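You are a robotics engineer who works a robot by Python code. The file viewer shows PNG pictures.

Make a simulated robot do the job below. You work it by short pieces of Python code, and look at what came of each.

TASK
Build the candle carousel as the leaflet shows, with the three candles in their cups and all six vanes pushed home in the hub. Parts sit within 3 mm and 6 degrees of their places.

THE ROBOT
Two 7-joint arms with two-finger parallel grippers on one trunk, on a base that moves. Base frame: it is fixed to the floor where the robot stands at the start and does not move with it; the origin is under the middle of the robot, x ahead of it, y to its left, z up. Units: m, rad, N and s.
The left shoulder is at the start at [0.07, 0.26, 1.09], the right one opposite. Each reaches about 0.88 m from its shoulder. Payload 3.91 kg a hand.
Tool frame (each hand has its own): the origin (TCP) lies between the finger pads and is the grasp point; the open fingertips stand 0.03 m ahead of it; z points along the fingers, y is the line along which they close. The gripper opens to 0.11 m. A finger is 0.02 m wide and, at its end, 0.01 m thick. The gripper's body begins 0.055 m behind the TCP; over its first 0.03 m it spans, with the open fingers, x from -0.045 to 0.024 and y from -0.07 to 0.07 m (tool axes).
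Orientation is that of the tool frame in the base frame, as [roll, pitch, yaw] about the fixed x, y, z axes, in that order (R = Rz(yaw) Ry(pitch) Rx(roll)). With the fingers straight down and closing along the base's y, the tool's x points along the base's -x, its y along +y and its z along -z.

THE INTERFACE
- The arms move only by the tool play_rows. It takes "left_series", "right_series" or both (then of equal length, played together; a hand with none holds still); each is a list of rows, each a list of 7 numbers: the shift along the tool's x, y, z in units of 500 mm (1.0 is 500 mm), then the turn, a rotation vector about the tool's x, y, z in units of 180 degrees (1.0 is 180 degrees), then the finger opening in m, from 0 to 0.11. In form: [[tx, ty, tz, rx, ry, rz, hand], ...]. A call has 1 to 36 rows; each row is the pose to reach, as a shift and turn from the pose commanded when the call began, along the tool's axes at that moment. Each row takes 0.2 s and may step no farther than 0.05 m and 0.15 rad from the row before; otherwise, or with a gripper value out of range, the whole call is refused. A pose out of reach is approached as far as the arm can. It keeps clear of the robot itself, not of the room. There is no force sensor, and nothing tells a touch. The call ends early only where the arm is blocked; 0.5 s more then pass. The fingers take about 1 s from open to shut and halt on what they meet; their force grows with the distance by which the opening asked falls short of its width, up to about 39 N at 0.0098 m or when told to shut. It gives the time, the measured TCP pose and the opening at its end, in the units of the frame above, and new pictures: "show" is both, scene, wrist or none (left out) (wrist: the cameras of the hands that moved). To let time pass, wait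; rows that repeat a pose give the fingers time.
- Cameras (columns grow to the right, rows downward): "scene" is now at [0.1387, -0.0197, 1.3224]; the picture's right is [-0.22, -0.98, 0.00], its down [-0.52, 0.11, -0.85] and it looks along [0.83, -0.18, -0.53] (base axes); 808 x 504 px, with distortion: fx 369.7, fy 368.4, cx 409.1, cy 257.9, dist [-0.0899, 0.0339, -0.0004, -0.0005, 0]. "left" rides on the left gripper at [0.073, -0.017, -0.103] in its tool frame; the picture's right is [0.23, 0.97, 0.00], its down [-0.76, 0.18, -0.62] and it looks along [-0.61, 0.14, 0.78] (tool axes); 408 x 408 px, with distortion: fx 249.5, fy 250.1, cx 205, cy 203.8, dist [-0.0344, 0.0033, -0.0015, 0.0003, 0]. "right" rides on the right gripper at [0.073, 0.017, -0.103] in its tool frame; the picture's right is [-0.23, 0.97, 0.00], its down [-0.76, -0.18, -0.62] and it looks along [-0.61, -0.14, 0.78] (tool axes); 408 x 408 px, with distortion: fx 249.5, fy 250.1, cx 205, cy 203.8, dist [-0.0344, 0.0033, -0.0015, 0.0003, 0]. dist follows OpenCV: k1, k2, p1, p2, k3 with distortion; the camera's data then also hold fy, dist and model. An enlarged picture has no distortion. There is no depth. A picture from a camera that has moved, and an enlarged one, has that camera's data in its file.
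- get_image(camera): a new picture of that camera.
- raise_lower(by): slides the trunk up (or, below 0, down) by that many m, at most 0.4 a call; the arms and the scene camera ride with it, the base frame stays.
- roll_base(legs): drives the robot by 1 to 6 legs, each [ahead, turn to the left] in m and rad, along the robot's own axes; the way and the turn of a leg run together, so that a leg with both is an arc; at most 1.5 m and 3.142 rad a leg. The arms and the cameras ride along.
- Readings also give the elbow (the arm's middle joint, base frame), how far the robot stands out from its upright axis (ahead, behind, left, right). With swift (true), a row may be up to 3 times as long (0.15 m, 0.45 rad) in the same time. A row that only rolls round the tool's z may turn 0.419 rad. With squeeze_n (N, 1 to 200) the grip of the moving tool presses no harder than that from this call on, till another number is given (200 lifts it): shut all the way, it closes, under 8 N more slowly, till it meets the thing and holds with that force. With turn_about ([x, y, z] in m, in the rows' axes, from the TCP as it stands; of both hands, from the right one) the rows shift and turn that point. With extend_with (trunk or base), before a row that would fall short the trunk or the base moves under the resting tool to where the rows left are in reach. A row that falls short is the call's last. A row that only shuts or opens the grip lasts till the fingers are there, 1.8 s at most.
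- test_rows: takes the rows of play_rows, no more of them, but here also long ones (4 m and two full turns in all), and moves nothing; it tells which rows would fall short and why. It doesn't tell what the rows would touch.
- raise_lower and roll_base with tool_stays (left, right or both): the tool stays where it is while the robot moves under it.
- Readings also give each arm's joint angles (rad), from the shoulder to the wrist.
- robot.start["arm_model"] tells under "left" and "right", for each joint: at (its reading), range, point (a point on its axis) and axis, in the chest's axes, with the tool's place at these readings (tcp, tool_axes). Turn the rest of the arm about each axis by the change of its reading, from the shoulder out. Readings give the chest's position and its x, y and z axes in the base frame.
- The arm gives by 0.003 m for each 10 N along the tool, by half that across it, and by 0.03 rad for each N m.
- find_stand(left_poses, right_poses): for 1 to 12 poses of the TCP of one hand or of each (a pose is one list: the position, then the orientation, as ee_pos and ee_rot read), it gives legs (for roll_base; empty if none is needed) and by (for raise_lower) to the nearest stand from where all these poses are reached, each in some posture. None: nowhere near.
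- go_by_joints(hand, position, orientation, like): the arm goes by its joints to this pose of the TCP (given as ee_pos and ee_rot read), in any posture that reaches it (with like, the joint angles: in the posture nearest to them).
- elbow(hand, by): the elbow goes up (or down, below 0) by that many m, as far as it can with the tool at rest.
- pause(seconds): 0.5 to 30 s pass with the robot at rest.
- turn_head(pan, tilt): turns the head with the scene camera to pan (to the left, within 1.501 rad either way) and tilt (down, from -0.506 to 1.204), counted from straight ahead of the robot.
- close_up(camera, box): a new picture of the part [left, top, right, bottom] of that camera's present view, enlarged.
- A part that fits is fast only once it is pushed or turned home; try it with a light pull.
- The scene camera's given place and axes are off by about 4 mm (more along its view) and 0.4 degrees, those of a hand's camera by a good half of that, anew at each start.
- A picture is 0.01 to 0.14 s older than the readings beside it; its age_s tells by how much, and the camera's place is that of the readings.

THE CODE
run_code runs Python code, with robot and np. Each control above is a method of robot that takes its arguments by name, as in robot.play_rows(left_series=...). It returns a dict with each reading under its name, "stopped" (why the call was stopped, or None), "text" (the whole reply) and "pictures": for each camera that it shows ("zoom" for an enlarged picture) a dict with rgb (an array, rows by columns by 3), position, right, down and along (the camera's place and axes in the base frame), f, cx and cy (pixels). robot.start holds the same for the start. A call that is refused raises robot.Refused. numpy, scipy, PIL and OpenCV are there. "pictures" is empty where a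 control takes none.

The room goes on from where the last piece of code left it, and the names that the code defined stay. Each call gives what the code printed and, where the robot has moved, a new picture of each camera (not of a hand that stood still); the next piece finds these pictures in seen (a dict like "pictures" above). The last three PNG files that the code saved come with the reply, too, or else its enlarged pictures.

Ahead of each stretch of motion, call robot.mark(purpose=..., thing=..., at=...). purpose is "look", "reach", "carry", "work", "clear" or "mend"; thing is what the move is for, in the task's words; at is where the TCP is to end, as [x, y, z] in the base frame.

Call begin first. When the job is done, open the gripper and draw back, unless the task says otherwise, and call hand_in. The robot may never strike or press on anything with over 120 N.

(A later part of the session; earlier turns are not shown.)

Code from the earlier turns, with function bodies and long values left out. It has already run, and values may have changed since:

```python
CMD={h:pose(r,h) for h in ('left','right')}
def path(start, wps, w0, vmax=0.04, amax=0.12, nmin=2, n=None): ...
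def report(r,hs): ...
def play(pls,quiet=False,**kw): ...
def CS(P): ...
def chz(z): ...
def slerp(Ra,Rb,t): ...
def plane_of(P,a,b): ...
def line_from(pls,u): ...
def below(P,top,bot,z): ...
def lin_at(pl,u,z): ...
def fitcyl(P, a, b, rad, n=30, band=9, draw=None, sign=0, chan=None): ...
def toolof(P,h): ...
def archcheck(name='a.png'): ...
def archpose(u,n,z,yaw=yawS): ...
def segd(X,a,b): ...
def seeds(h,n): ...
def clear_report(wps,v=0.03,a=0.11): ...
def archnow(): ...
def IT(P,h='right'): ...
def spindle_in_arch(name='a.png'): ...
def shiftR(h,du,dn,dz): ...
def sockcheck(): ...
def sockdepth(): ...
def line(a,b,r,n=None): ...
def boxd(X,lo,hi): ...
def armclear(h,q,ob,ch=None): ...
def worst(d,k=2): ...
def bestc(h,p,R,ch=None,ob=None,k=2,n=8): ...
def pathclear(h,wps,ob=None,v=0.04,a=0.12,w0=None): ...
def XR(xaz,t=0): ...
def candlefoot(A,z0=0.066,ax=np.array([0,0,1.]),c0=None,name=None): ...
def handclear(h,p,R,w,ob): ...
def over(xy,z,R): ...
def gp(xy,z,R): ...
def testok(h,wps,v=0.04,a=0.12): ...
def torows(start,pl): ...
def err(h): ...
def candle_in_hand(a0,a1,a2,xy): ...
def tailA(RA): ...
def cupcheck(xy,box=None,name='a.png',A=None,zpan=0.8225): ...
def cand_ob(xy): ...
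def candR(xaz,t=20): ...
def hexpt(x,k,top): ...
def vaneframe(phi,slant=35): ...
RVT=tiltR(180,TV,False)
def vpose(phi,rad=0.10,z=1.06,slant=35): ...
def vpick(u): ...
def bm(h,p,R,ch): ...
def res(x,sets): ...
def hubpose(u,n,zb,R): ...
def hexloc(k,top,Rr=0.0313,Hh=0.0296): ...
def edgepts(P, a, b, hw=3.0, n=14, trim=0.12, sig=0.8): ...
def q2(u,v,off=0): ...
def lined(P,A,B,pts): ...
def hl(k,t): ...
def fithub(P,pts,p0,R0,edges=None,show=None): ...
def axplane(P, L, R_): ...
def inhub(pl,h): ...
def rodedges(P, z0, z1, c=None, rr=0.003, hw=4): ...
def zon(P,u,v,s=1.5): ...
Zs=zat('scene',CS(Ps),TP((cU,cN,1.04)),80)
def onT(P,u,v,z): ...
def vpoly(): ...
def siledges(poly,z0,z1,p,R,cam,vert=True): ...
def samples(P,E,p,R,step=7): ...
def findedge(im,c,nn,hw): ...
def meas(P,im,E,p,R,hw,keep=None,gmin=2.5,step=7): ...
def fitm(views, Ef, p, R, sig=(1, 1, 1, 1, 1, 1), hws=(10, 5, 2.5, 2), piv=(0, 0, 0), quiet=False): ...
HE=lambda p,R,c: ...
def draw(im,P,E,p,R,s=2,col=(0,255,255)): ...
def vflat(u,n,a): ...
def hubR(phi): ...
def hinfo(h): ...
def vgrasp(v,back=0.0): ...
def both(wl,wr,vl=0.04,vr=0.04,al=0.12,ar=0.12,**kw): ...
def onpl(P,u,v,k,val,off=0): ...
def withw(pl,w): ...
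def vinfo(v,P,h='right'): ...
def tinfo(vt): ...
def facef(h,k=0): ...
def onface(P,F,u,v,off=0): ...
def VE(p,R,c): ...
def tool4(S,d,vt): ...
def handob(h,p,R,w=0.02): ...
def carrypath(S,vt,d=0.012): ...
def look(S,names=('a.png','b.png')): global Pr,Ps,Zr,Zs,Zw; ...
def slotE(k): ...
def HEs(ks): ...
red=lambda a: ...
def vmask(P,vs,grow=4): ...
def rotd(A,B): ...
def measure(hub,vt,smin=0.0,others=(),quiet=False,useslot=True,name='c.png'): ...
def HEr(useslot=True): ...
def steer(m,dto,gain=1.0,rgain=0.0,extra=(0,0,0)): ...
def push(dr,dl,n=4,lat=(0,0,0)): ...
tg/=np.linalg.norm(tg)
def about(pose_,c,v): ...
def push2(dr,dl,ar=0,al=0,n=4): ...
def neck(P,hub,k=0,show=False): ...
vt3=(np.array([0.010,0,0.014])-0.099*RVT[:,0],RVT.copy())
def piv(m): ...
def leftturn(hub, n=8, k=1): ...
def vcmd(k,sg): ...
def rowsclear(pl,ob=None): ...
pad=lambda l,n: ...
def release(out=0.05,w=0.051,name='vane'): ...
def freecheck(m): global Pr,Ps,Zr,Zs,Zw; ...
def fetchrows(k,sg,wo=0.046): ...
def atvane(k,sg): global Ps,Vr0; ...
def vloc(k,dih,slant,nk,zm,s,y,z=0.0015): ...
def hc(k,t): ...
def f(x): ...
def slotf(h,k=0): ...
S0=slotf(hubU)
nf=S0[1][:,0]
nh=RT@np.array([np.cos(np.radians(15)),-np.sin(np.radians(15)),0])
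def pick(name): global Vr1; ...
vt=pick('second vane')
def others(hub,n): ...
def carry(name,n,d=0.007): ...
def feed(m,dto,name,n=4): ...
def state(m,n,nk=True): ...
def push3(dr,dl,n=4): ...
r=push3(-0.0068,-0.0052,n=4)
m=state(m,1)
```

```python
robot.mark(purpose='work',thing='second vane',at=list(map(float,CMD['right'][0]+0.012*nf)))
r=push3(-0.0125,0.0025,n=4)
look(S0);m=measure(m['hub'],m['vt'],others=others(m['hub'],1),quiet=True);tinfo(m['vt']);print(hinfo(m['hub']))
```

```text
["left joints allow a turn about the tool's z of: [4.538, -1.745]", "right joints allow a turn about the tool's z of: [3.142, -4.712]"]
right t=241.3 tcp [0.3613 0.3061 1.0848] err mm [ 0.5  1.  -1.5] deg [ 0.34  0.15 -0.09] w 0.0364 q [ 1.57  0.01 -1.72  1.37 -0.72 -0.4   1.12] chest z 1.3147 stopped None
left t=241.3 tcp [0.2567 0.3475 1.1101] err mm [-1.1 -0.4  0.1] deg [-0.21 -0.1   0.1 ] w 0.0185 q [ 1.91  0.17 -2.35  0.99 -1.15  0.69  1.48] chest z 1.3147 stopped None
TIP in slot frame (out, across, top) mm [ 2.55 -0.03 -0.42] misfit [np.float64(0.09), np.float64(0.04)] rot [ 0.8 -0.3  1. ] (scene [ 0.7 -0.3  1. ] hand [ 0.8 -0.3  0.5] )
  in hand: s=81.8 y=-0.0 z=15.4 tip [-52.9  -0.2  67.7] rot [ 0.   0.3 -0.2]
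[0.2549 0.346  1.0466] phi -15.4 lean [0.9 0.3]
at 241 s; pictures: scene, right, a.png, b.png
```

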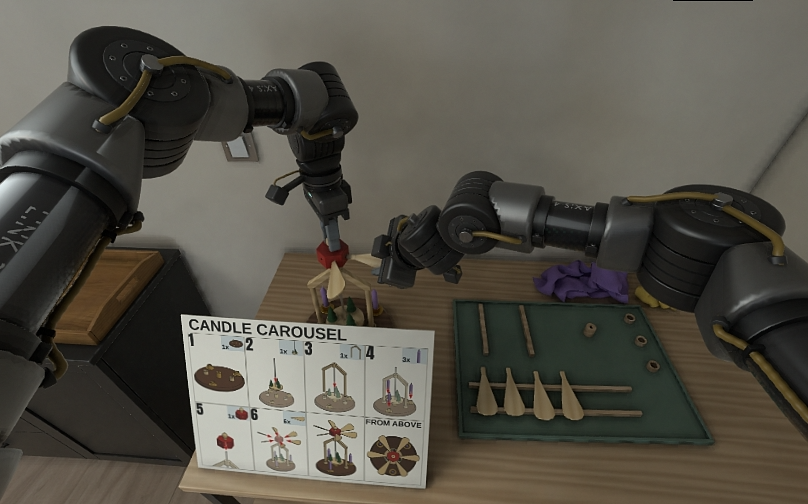

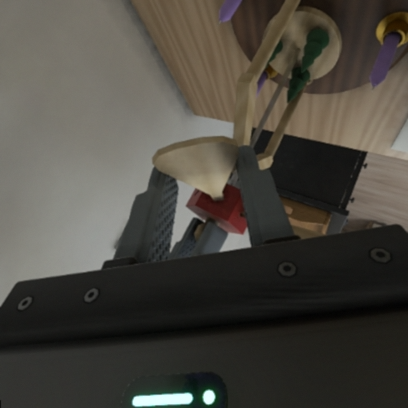

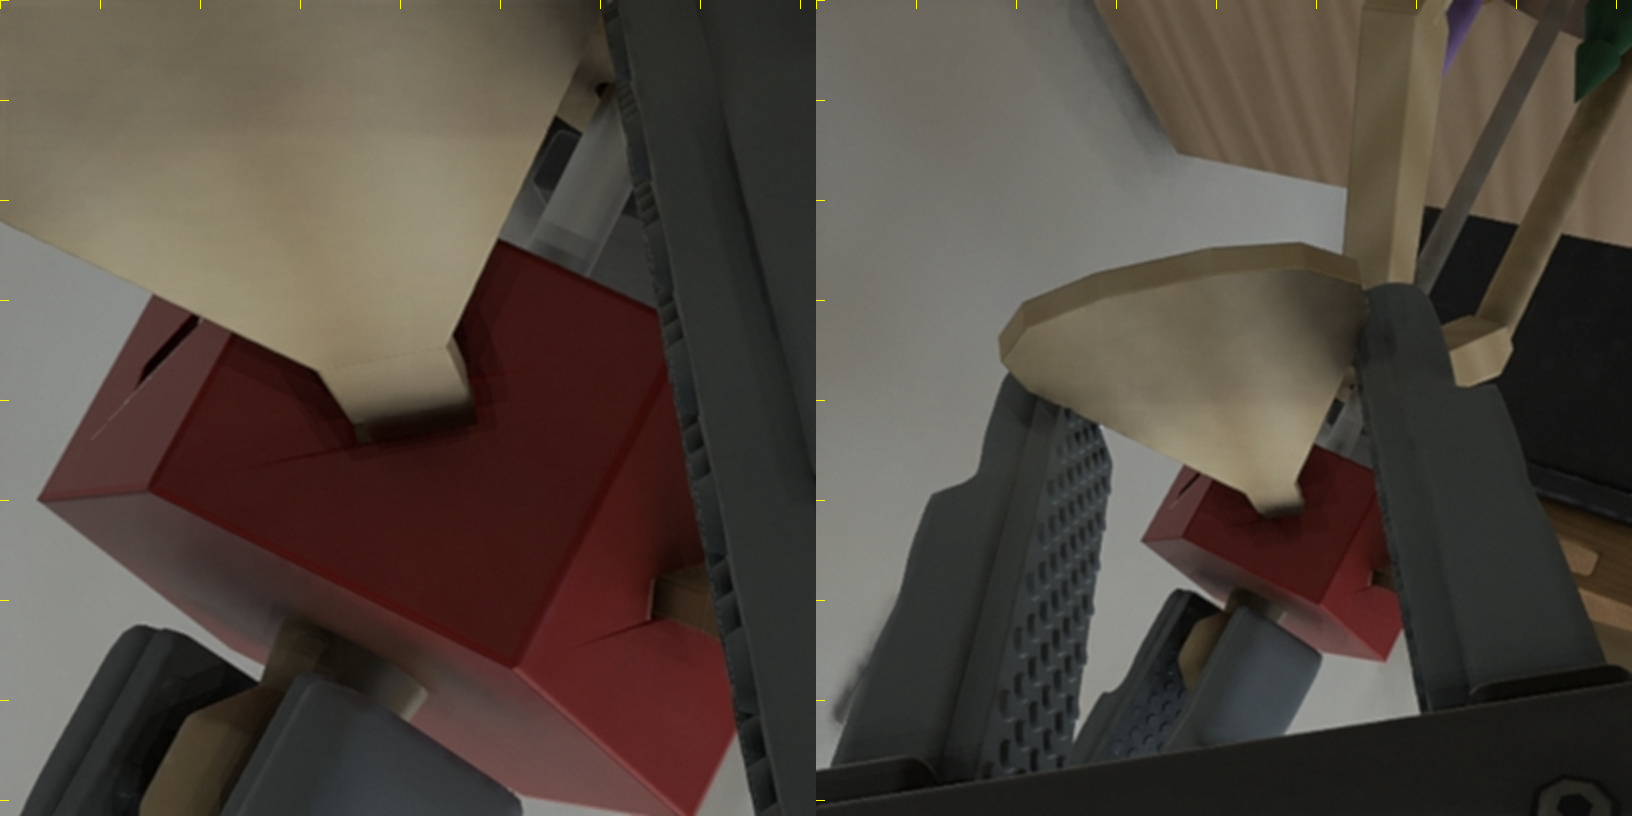

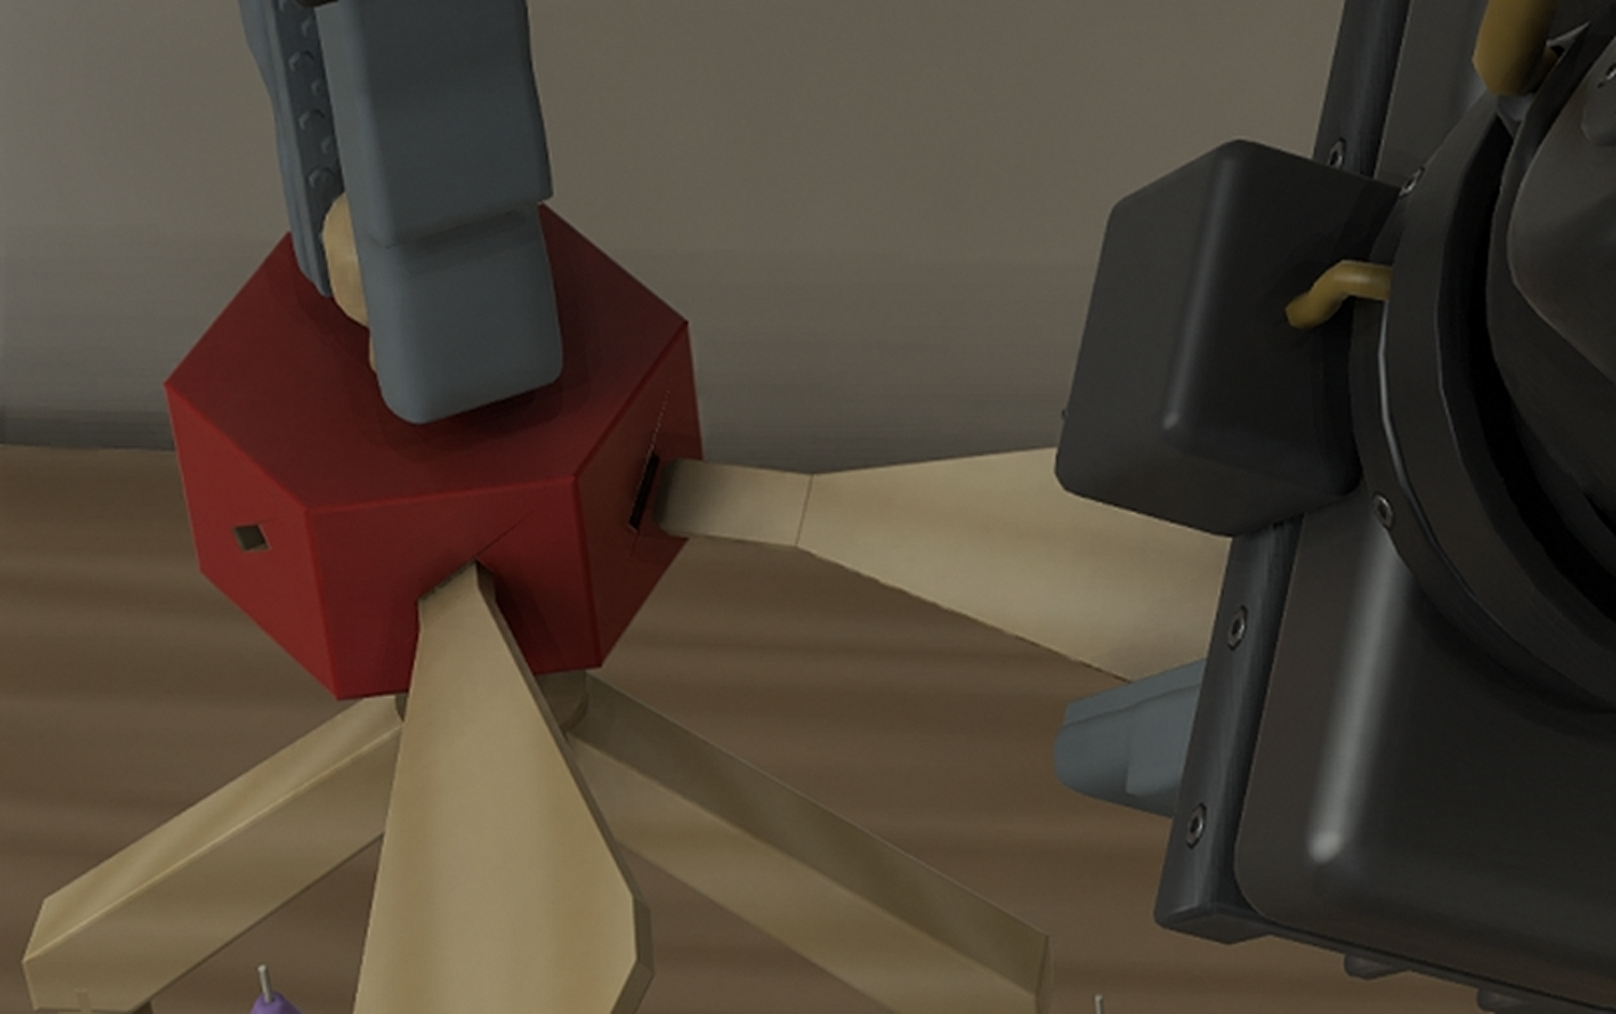

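```python
def pressin(m,name,over=0.0055,dl=0.0065,tilt=1.2,hold=2,rg=0.8):
    e1=steer(m,0.0012,1.0,rg);e2=steer(m,-0.0155,1.0,rg)
    e3=about(e2,S0[0]-0.027*nh,tg*np.radians(tilt));e3=(e3[0]-over*nf,e3[1]);L0=CMD['left'];L1=(L0[0]+dl*nh,L0[1])
    robot.mark(purpose='work',thing=name,at=list(map(float,e2[0])))
    a=[(*e1,0.0)]+path(e1,[e2],0.0,n=4);b=path(e2,[e3],0.0,n=3)
    play({'right':a+b+[b[-1]]*hold,'left':[(*L0,0.0)]*len(a)+path(L0,[L1],0.0,n=3)});return e2,L0
e2,L0=pressin(m,'second vane');m=state(m,1)
```

```text
["left joints allow a turn about the tool's z of: [4.712, -1.745]", "right joints allow a turn about the tool's z of: [3.142, -4.712]"]
right t=243.4 tcp [0.344  0.3102 1.0806] err mm [ 5.5 -0.1 -1.1] deg [ 0.12 -0.54 -0.4 ] w 0.0351 q [ 1.55 -0.04 -1.73  1.31 -0.69 -0.39  1.13] chest z 1.3163 stopped None
left t=243.4 tcp [0.2591 0.3477 1.1096] err mm [-5.1  1.5 -0.4] deg [0.32 0.9  0.48] w 0.0185 q [ 1.91  0.17 -2.35  0.99 -1.16  0.67  1.49] chest z 1.3163 stopped None
TIP in slot frame (out, across, top) mm [-14.3    0.35  -0.  ] misfit [np.float64(0.29), np.float64(0.15)] rot [-0.5 -0.3  0.3] (scene [-0.6 -0.3  0.3] hand [-0.5 -0.3 -0.7] )
  in hand: s=84.6 y=-0.1 z=18.0 tip [-55.8  -1.   71.1] rot [-0.7  1.1 -0.6]
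[0.2551 0.3467 1.0465] phi -15.2 lean [2.3 0.1]
  NECK: seam at 5.10 mm (contrast 0.045), red ends at 0.10 -> shows 5.00
at 243 s; pictures: scene, right, a.png, b.png
```

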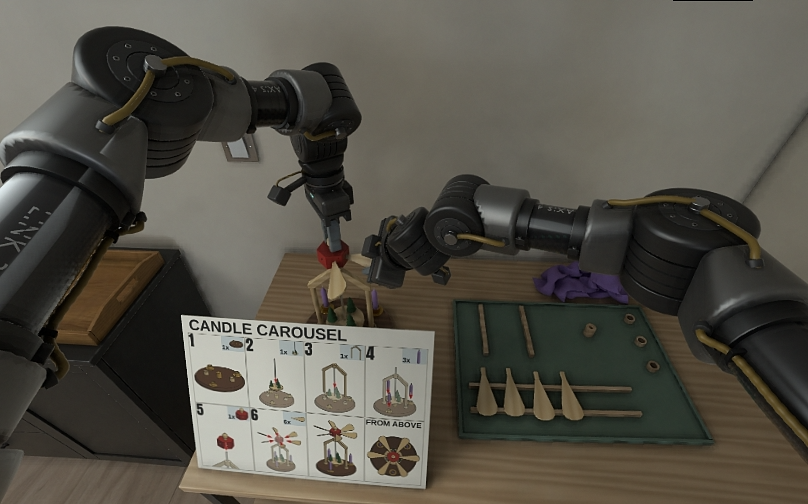

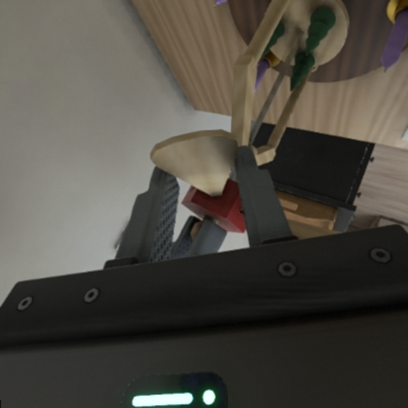

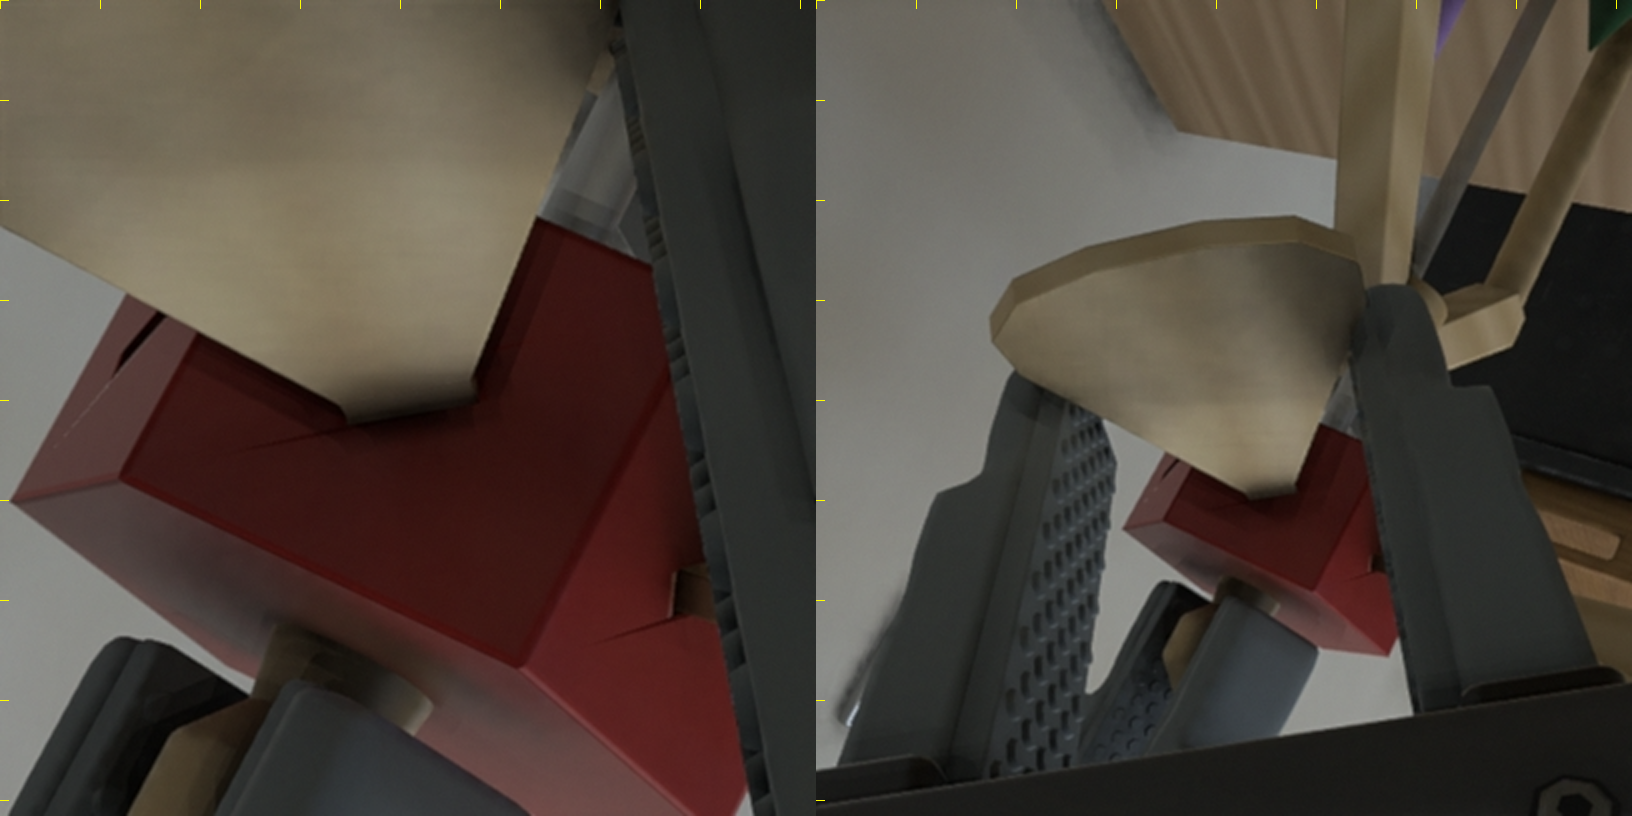

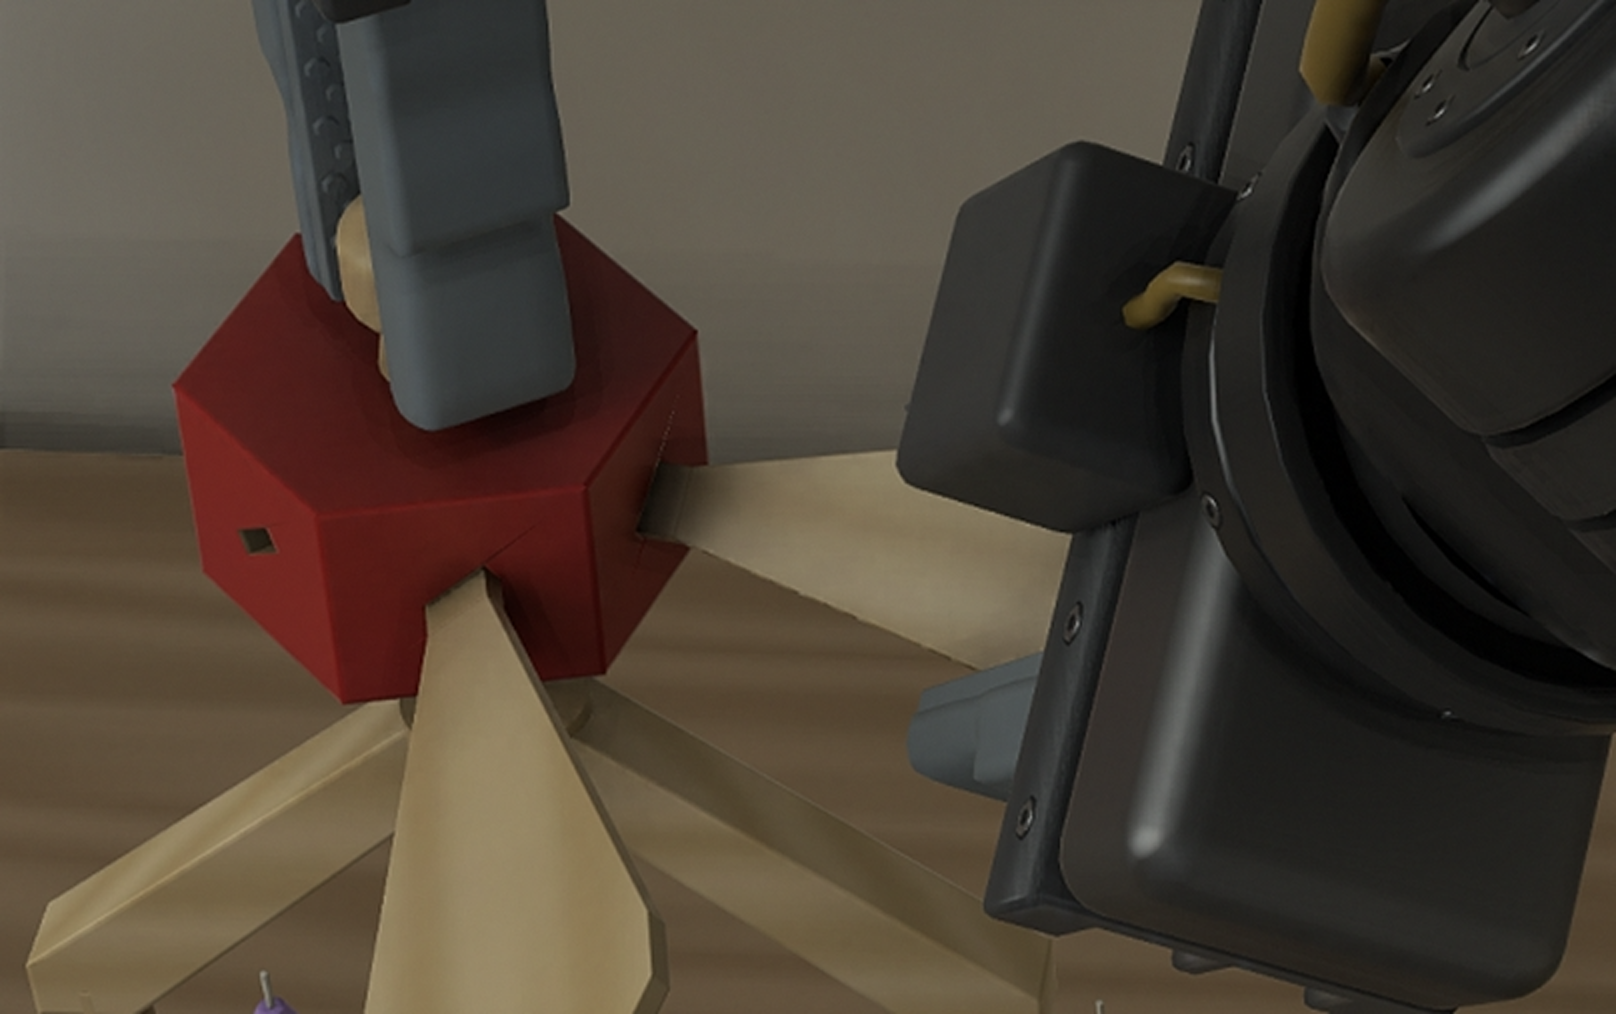

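```python
def refit(m,ds):
    t=m['vt'];return fitm([(IT(Zw),lambda X,Xw,c:X[:,0]>0.021)],VE,t[0]+ds*t[1][:,0],t[1],sig=(.003,.002,.002,.02,.02,.04),hws=(6,3,2),piv=(0.08,0,0))
m['vt']=vt;m['vt']=refit(m,0.0035);tinfo(m['vt'])
r=push3(-0.0075,-0.0068,n=4);m=state(m,1)
```

```text
fit n=59 inl=58 mad=0.15 moved [-1.2  0.1 -1.2] [0.  1.6 0.2]
  in hand: s=78.7 y=0.0 z=16.7 tip [-51.9   0.   65.4] rot [0.1 1.8 0. ]
["left joints allow a turn about the tool's z of: [4.538, -1.745]", "right joints allow a turn about the tool's z of: [3.142, -4.712]"]
right t=244.7 tcp [0.347  0.3096 1.0824] err mm [ 1.2  1.2 -0.1] deg [0.3  0.24 0.01] w 0.0348 q [ 1.55 -0.02 -1.73  1.33 -0.68 -0.4   1.12] chest z 1.3164 stopped None
left t=244.7 tcp [0.2579 0.3481 1.1091] err mm [ 0.4  0.2 -0.9] deg [-0.25 -0.25  0.04] w 0.0185 q [ 1.9   0.17 -2.35  0.98 -1.15  0.69  1.48] chest z 1.3164 stopped None
TIP in slot frame (out, across, top) mm [-12.18  -0.08   0.56] misfit [np.float64(0.08), np.float64(0.04)] rot [ 0.7  1.2 -0.1] (scene [ 0.6  1.2 -0.1] hand [ 0.7  1.1 -0.5] )
  in hand: s=78.7 y=0.0 z=16.8 tip [-50.8   0.1  66.7] rot [0.2 0.6 0.1]
[0.2555 0.3462 1.0464] phi -15.6 lean [1.2 0.6]
  NECK: seam at 7.20 mm (contrast 0.077), red ends at -0.00 -> shows 7.20
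at 245 s; pictures: scene, a.png, b.png
```

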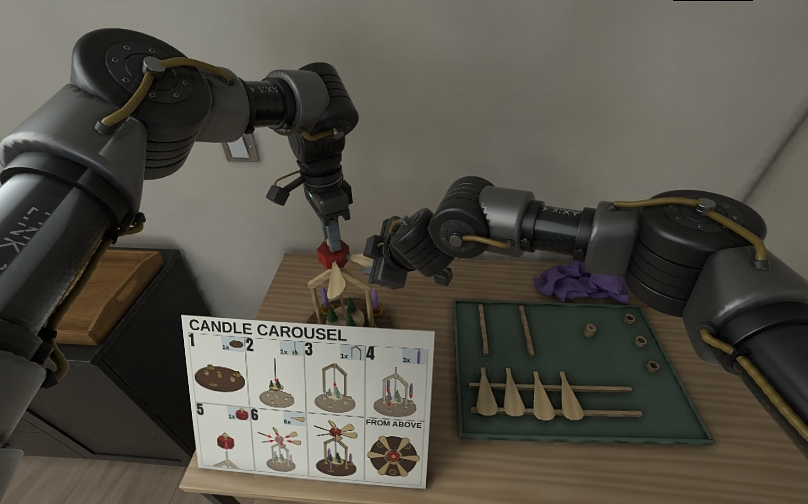

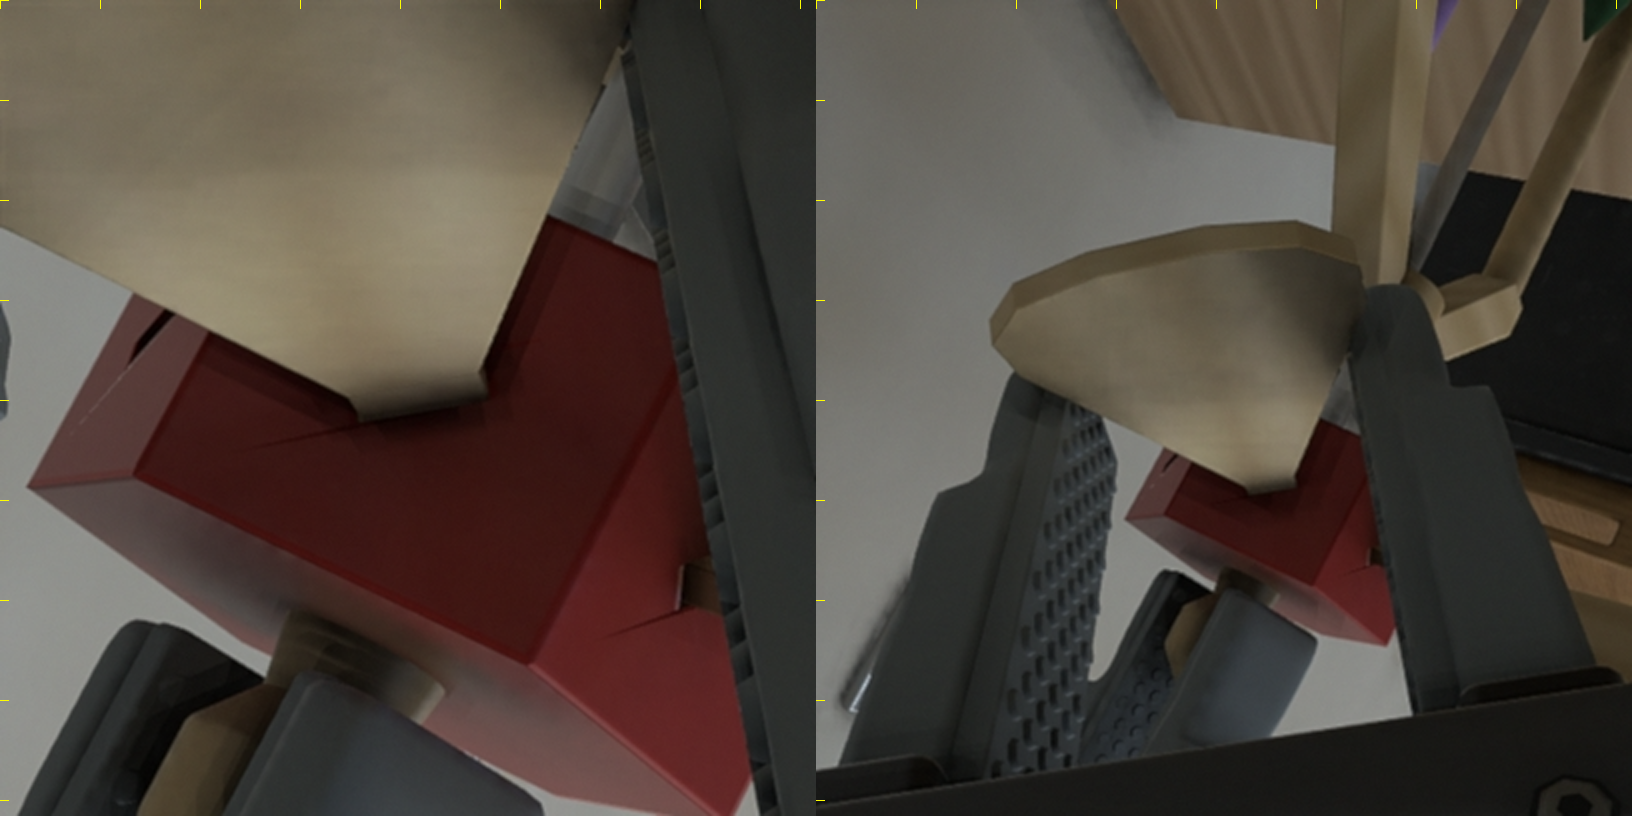

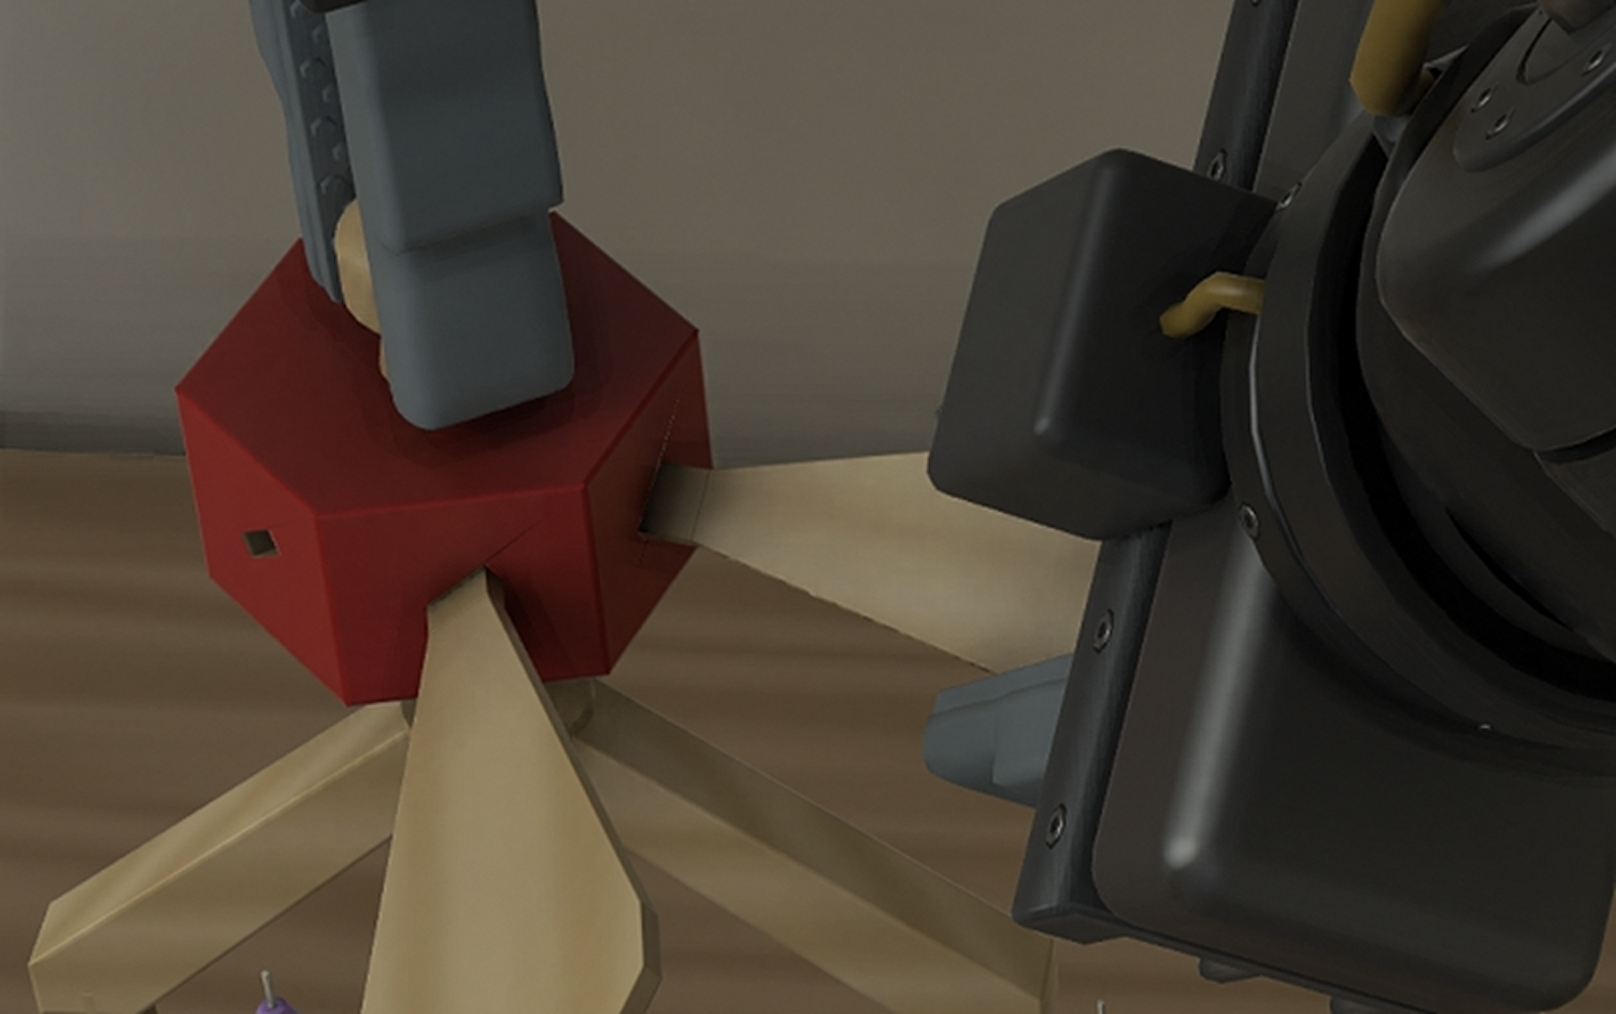

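```python
pr,Rr=CMD['right'];t=m['vt']
vw=(pr+Rr@t[0],Rr@t[1]);vw=about(vw,vw[0]+0.007*vw[1][:,0],tg*np.radians(1.8))
Rg=vw[1]@RVT;pg=vw[0]-Rg@vt3[0]
print(np.round(S0[1].T@(pg-pr)*1e3,1),np.round(rotd(Rr,Rg),1))
robot.mark(purpose='work',thing='second vane',at=list(map(float,pg)))
r=play({'right':[(pr,Rr,0.052)]*2+path((pr,Rr),[(pg,Rg,0.052)],0.052,n=3)})
look(S0)
vi=fitm([(IT(Zw),lambda X,Xw,c:X[:,0]>0.021)],VE,*vt3,sig=(.002,.003,.003,.02,.02,.02),hws=(16,10,6,3),piv=(0.08,0,0))
m=measure(m['hub'],vi,smin=0.021,others=others(m['hub'],1),quiet=True,useslot=False);tinfo(m['vt']);print(hinfo(m['hub']));neck(CS(Zs),m['hub'])
```

```text
[19.  -2.2 -5.1] [ 0.7 -2.1  0.6]
["right joints allow a turn about the tool's z of: [3.142, -4.712]"]
right t=246.7 tcp [0.3661 0.3054 1.0792] err mm [1.3 0.9 0.1] deg [ 0.21 -0.28  0.12] w 0.052 q [ 1.53  0.05 -1.73  1.41 -0.63 -0.42  1.09] chest z 1.3164 stopped None
  fit n=50 inl=49 mad=0.11 moved [-0.3  0.1 -2. ] [-0.3  1.4 -0.4]
TIP in slot frame (out, across, top) mm [-10.76   0.12   0.72] misfit [np.float64(0.14), np.float64(0.07)] rot [-0.   3.6 -1.2] (scene [ 0.2  3.6 -1.2] hand [-0.   3.5 -1.5] )
  in hand: s=97.2 y=0.0 z=17.1 tip [-65.9  -0.6  77.8] rot [-0.4  1.3 -0.4]
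[0.2543 0.3467 1.0465] phi -15.6 lean [1.3 0.5]
  NECK: seam at 9.00 mm (contrast 0.084), red ends at -0.00 -> shows 9.00
at 247 s; pictures: scene, right, a.png, b.png
```

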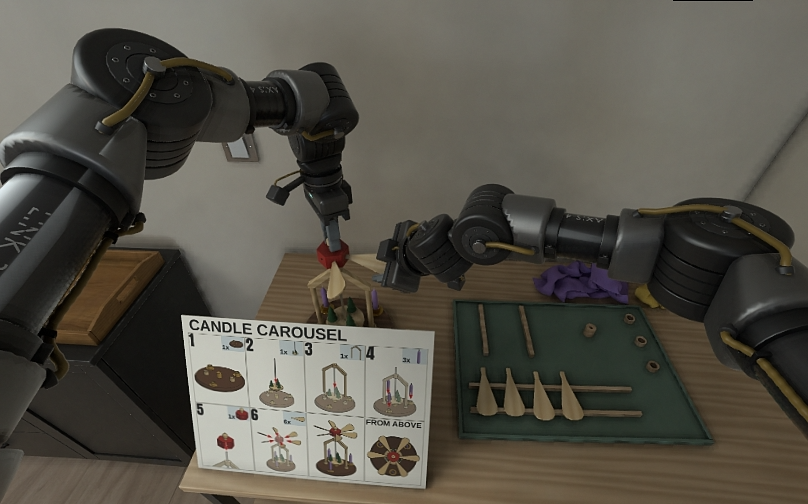

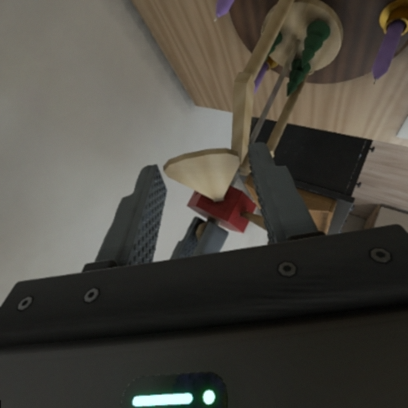

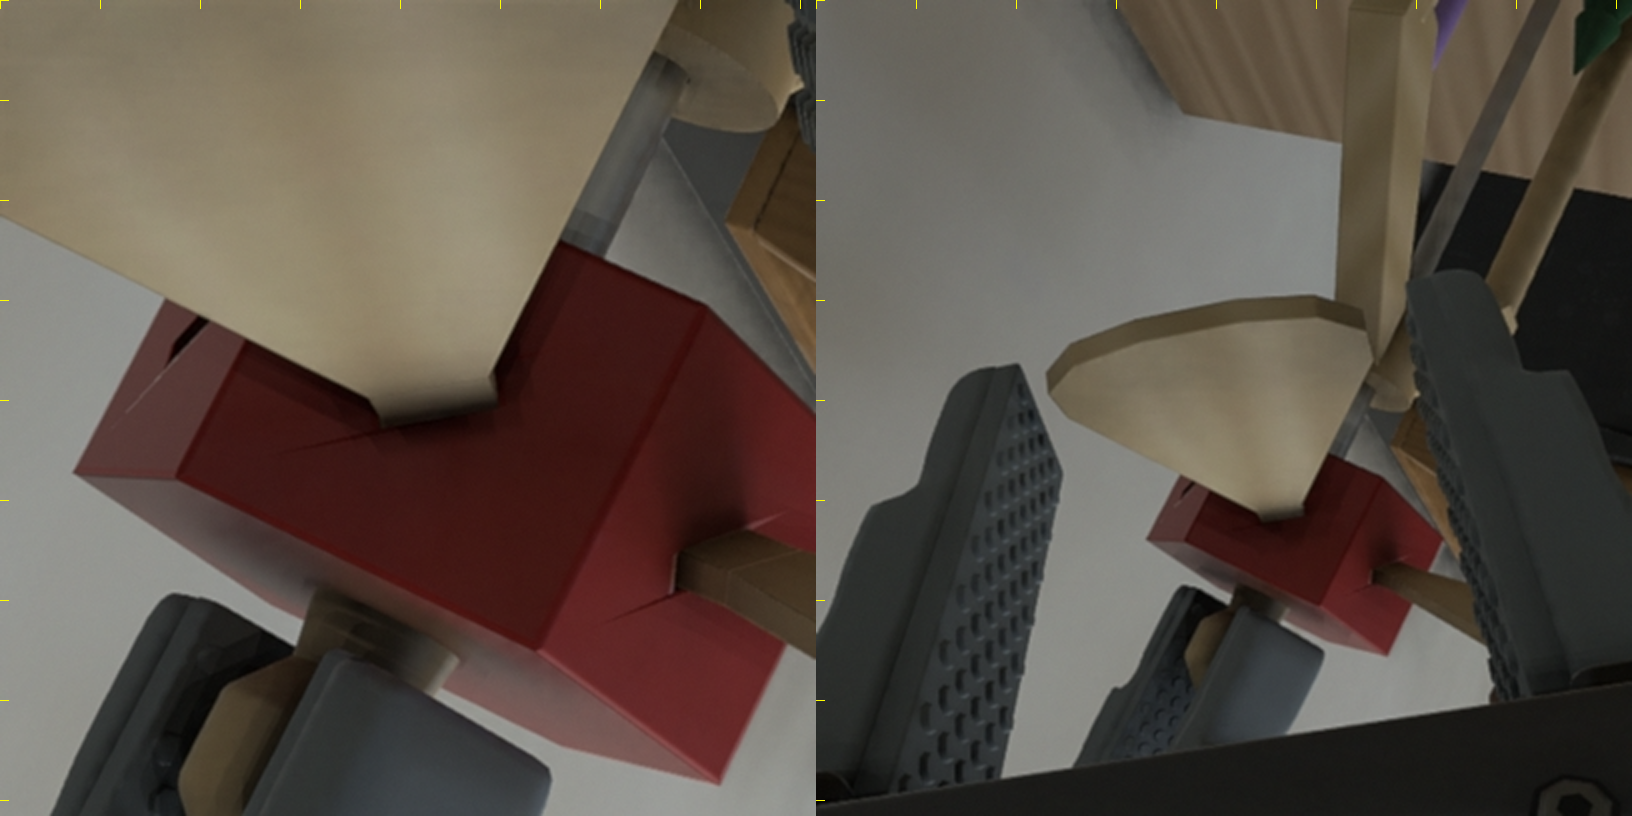

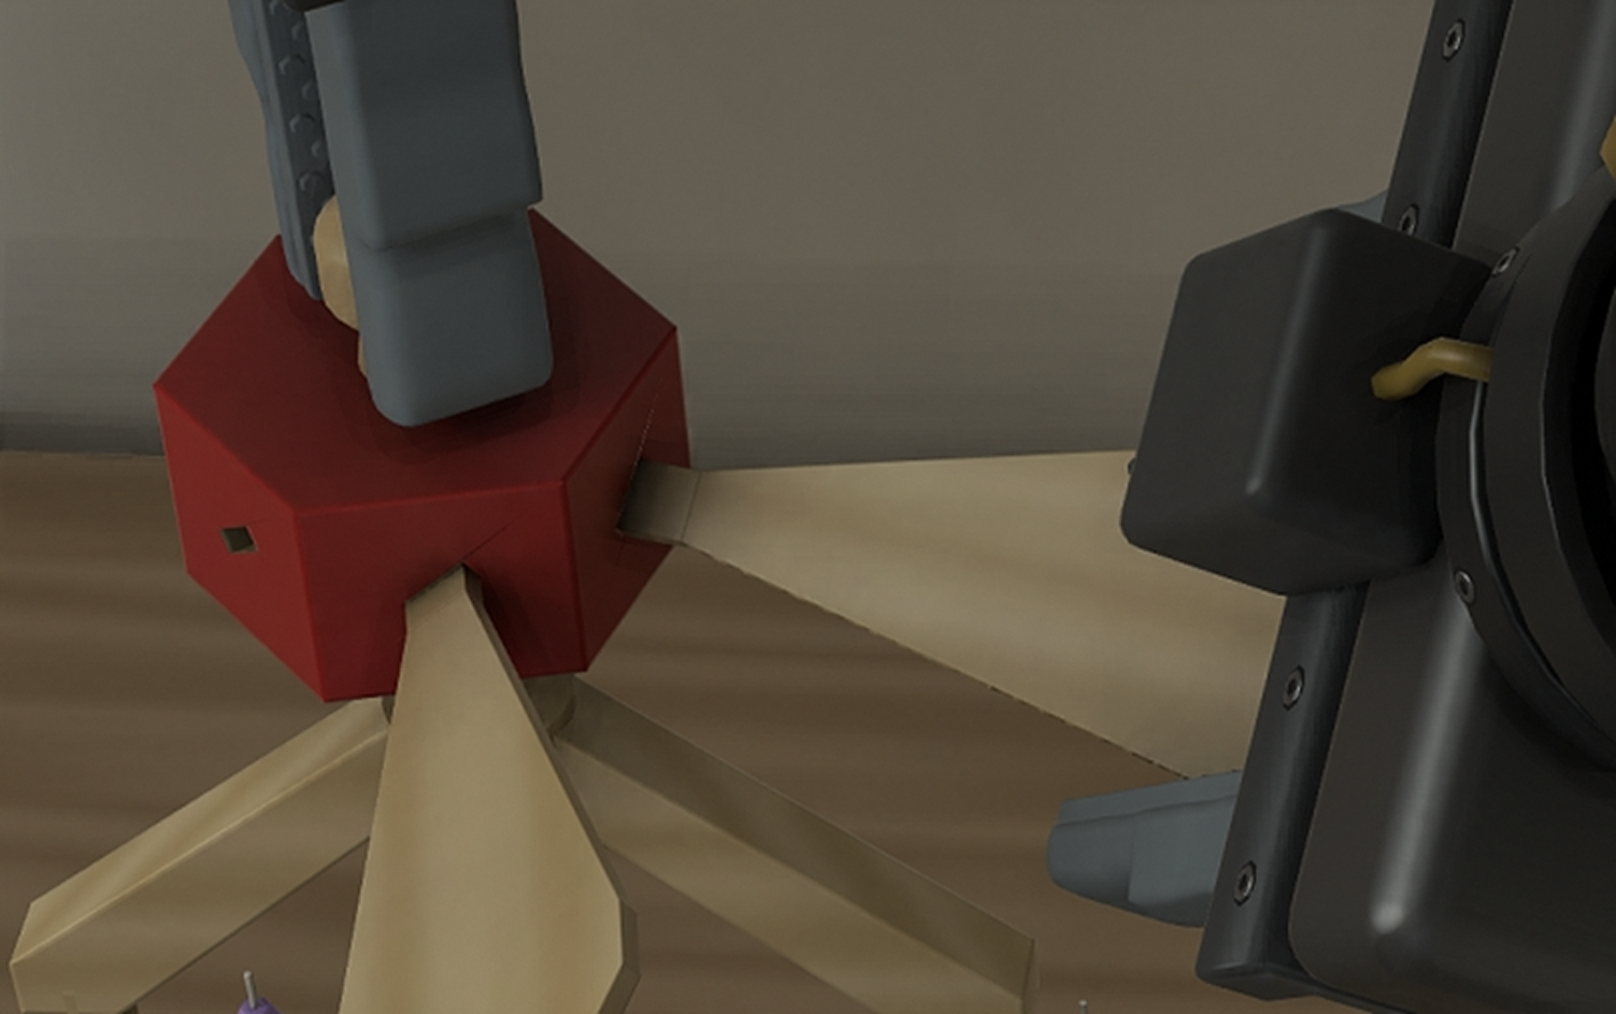

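```python
g0=CMD['right'];pv=g0[0]+g0[1]@(m['vt'][0]+0.0055*m['vt'][1][:,0])
e=about(g0,pv,m['S'][1]@(-np.radians(m['rot'])));nfa=m['S'][1][:,0];eo=(e[0]+0.0145*nfa,e[1])
L0=CMD['left'];L1=(L0[0]+0.0012*nh,L0[1])
r=play({'right':[(*g0,0.0)]*4+path(g0,[e],0.0,n=2)+path(e,[eo],0.0,n=4),'left':[(*L0,0.0)]*6+[(*L1,0.0)]})
look(S0);m=measure(m['hub'],m['vt'],others=others(m['hub'],1),quiet=True);tinfo(m['vt']);print(hinfo(m['hub']))
```

```text
["left joints allow a turn about the tool's z of: [4.538, -1.745]", "right joints allow a turn about the tool's z of: [2.967, -4.712]"]
right t=249.6 tcp [0.3781 0.3011 1.0858] err mm [ 1.3  1.7 -0.4] deg [-0.1   0.14 -0.04] w 0.0404 q [ 1.57  0.05 -1.73  1.44 -0.72 -0.42  1.15] chest z 1.318 stopped None
left t=249.6 tcp [0.2574 0.3475 1.1094] err mm [-1.3 -0.2 -0.6] deg [-0.11 -0.17  0.15] w 0.0185 q [ 1.9   0.17 -2.34  0.98 -1.15  0.68  1.48] chest z 1.318 stopped None
TIP in slot frame (out, across, top) mm [ 2.61  1.02 -0.85] misfit [np.float64(0.11), np.float64(0.06)] rot [-0.5 -0.3 -0.4] (scene [-0.5 -0.3 -0.4] hand [-0.5 -0.3 -0.9] )
  in hand: s=98.0 y=0.1 z=15.8 tip [-66.   -1.1  77.6] rot [-0.8  0.8 -0.7]
[0.2557 0.3462 1.0465] phi -15.6 lean [1.2 0.5]
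at 250 s; pictures: scene, right, a.png, b.png
```

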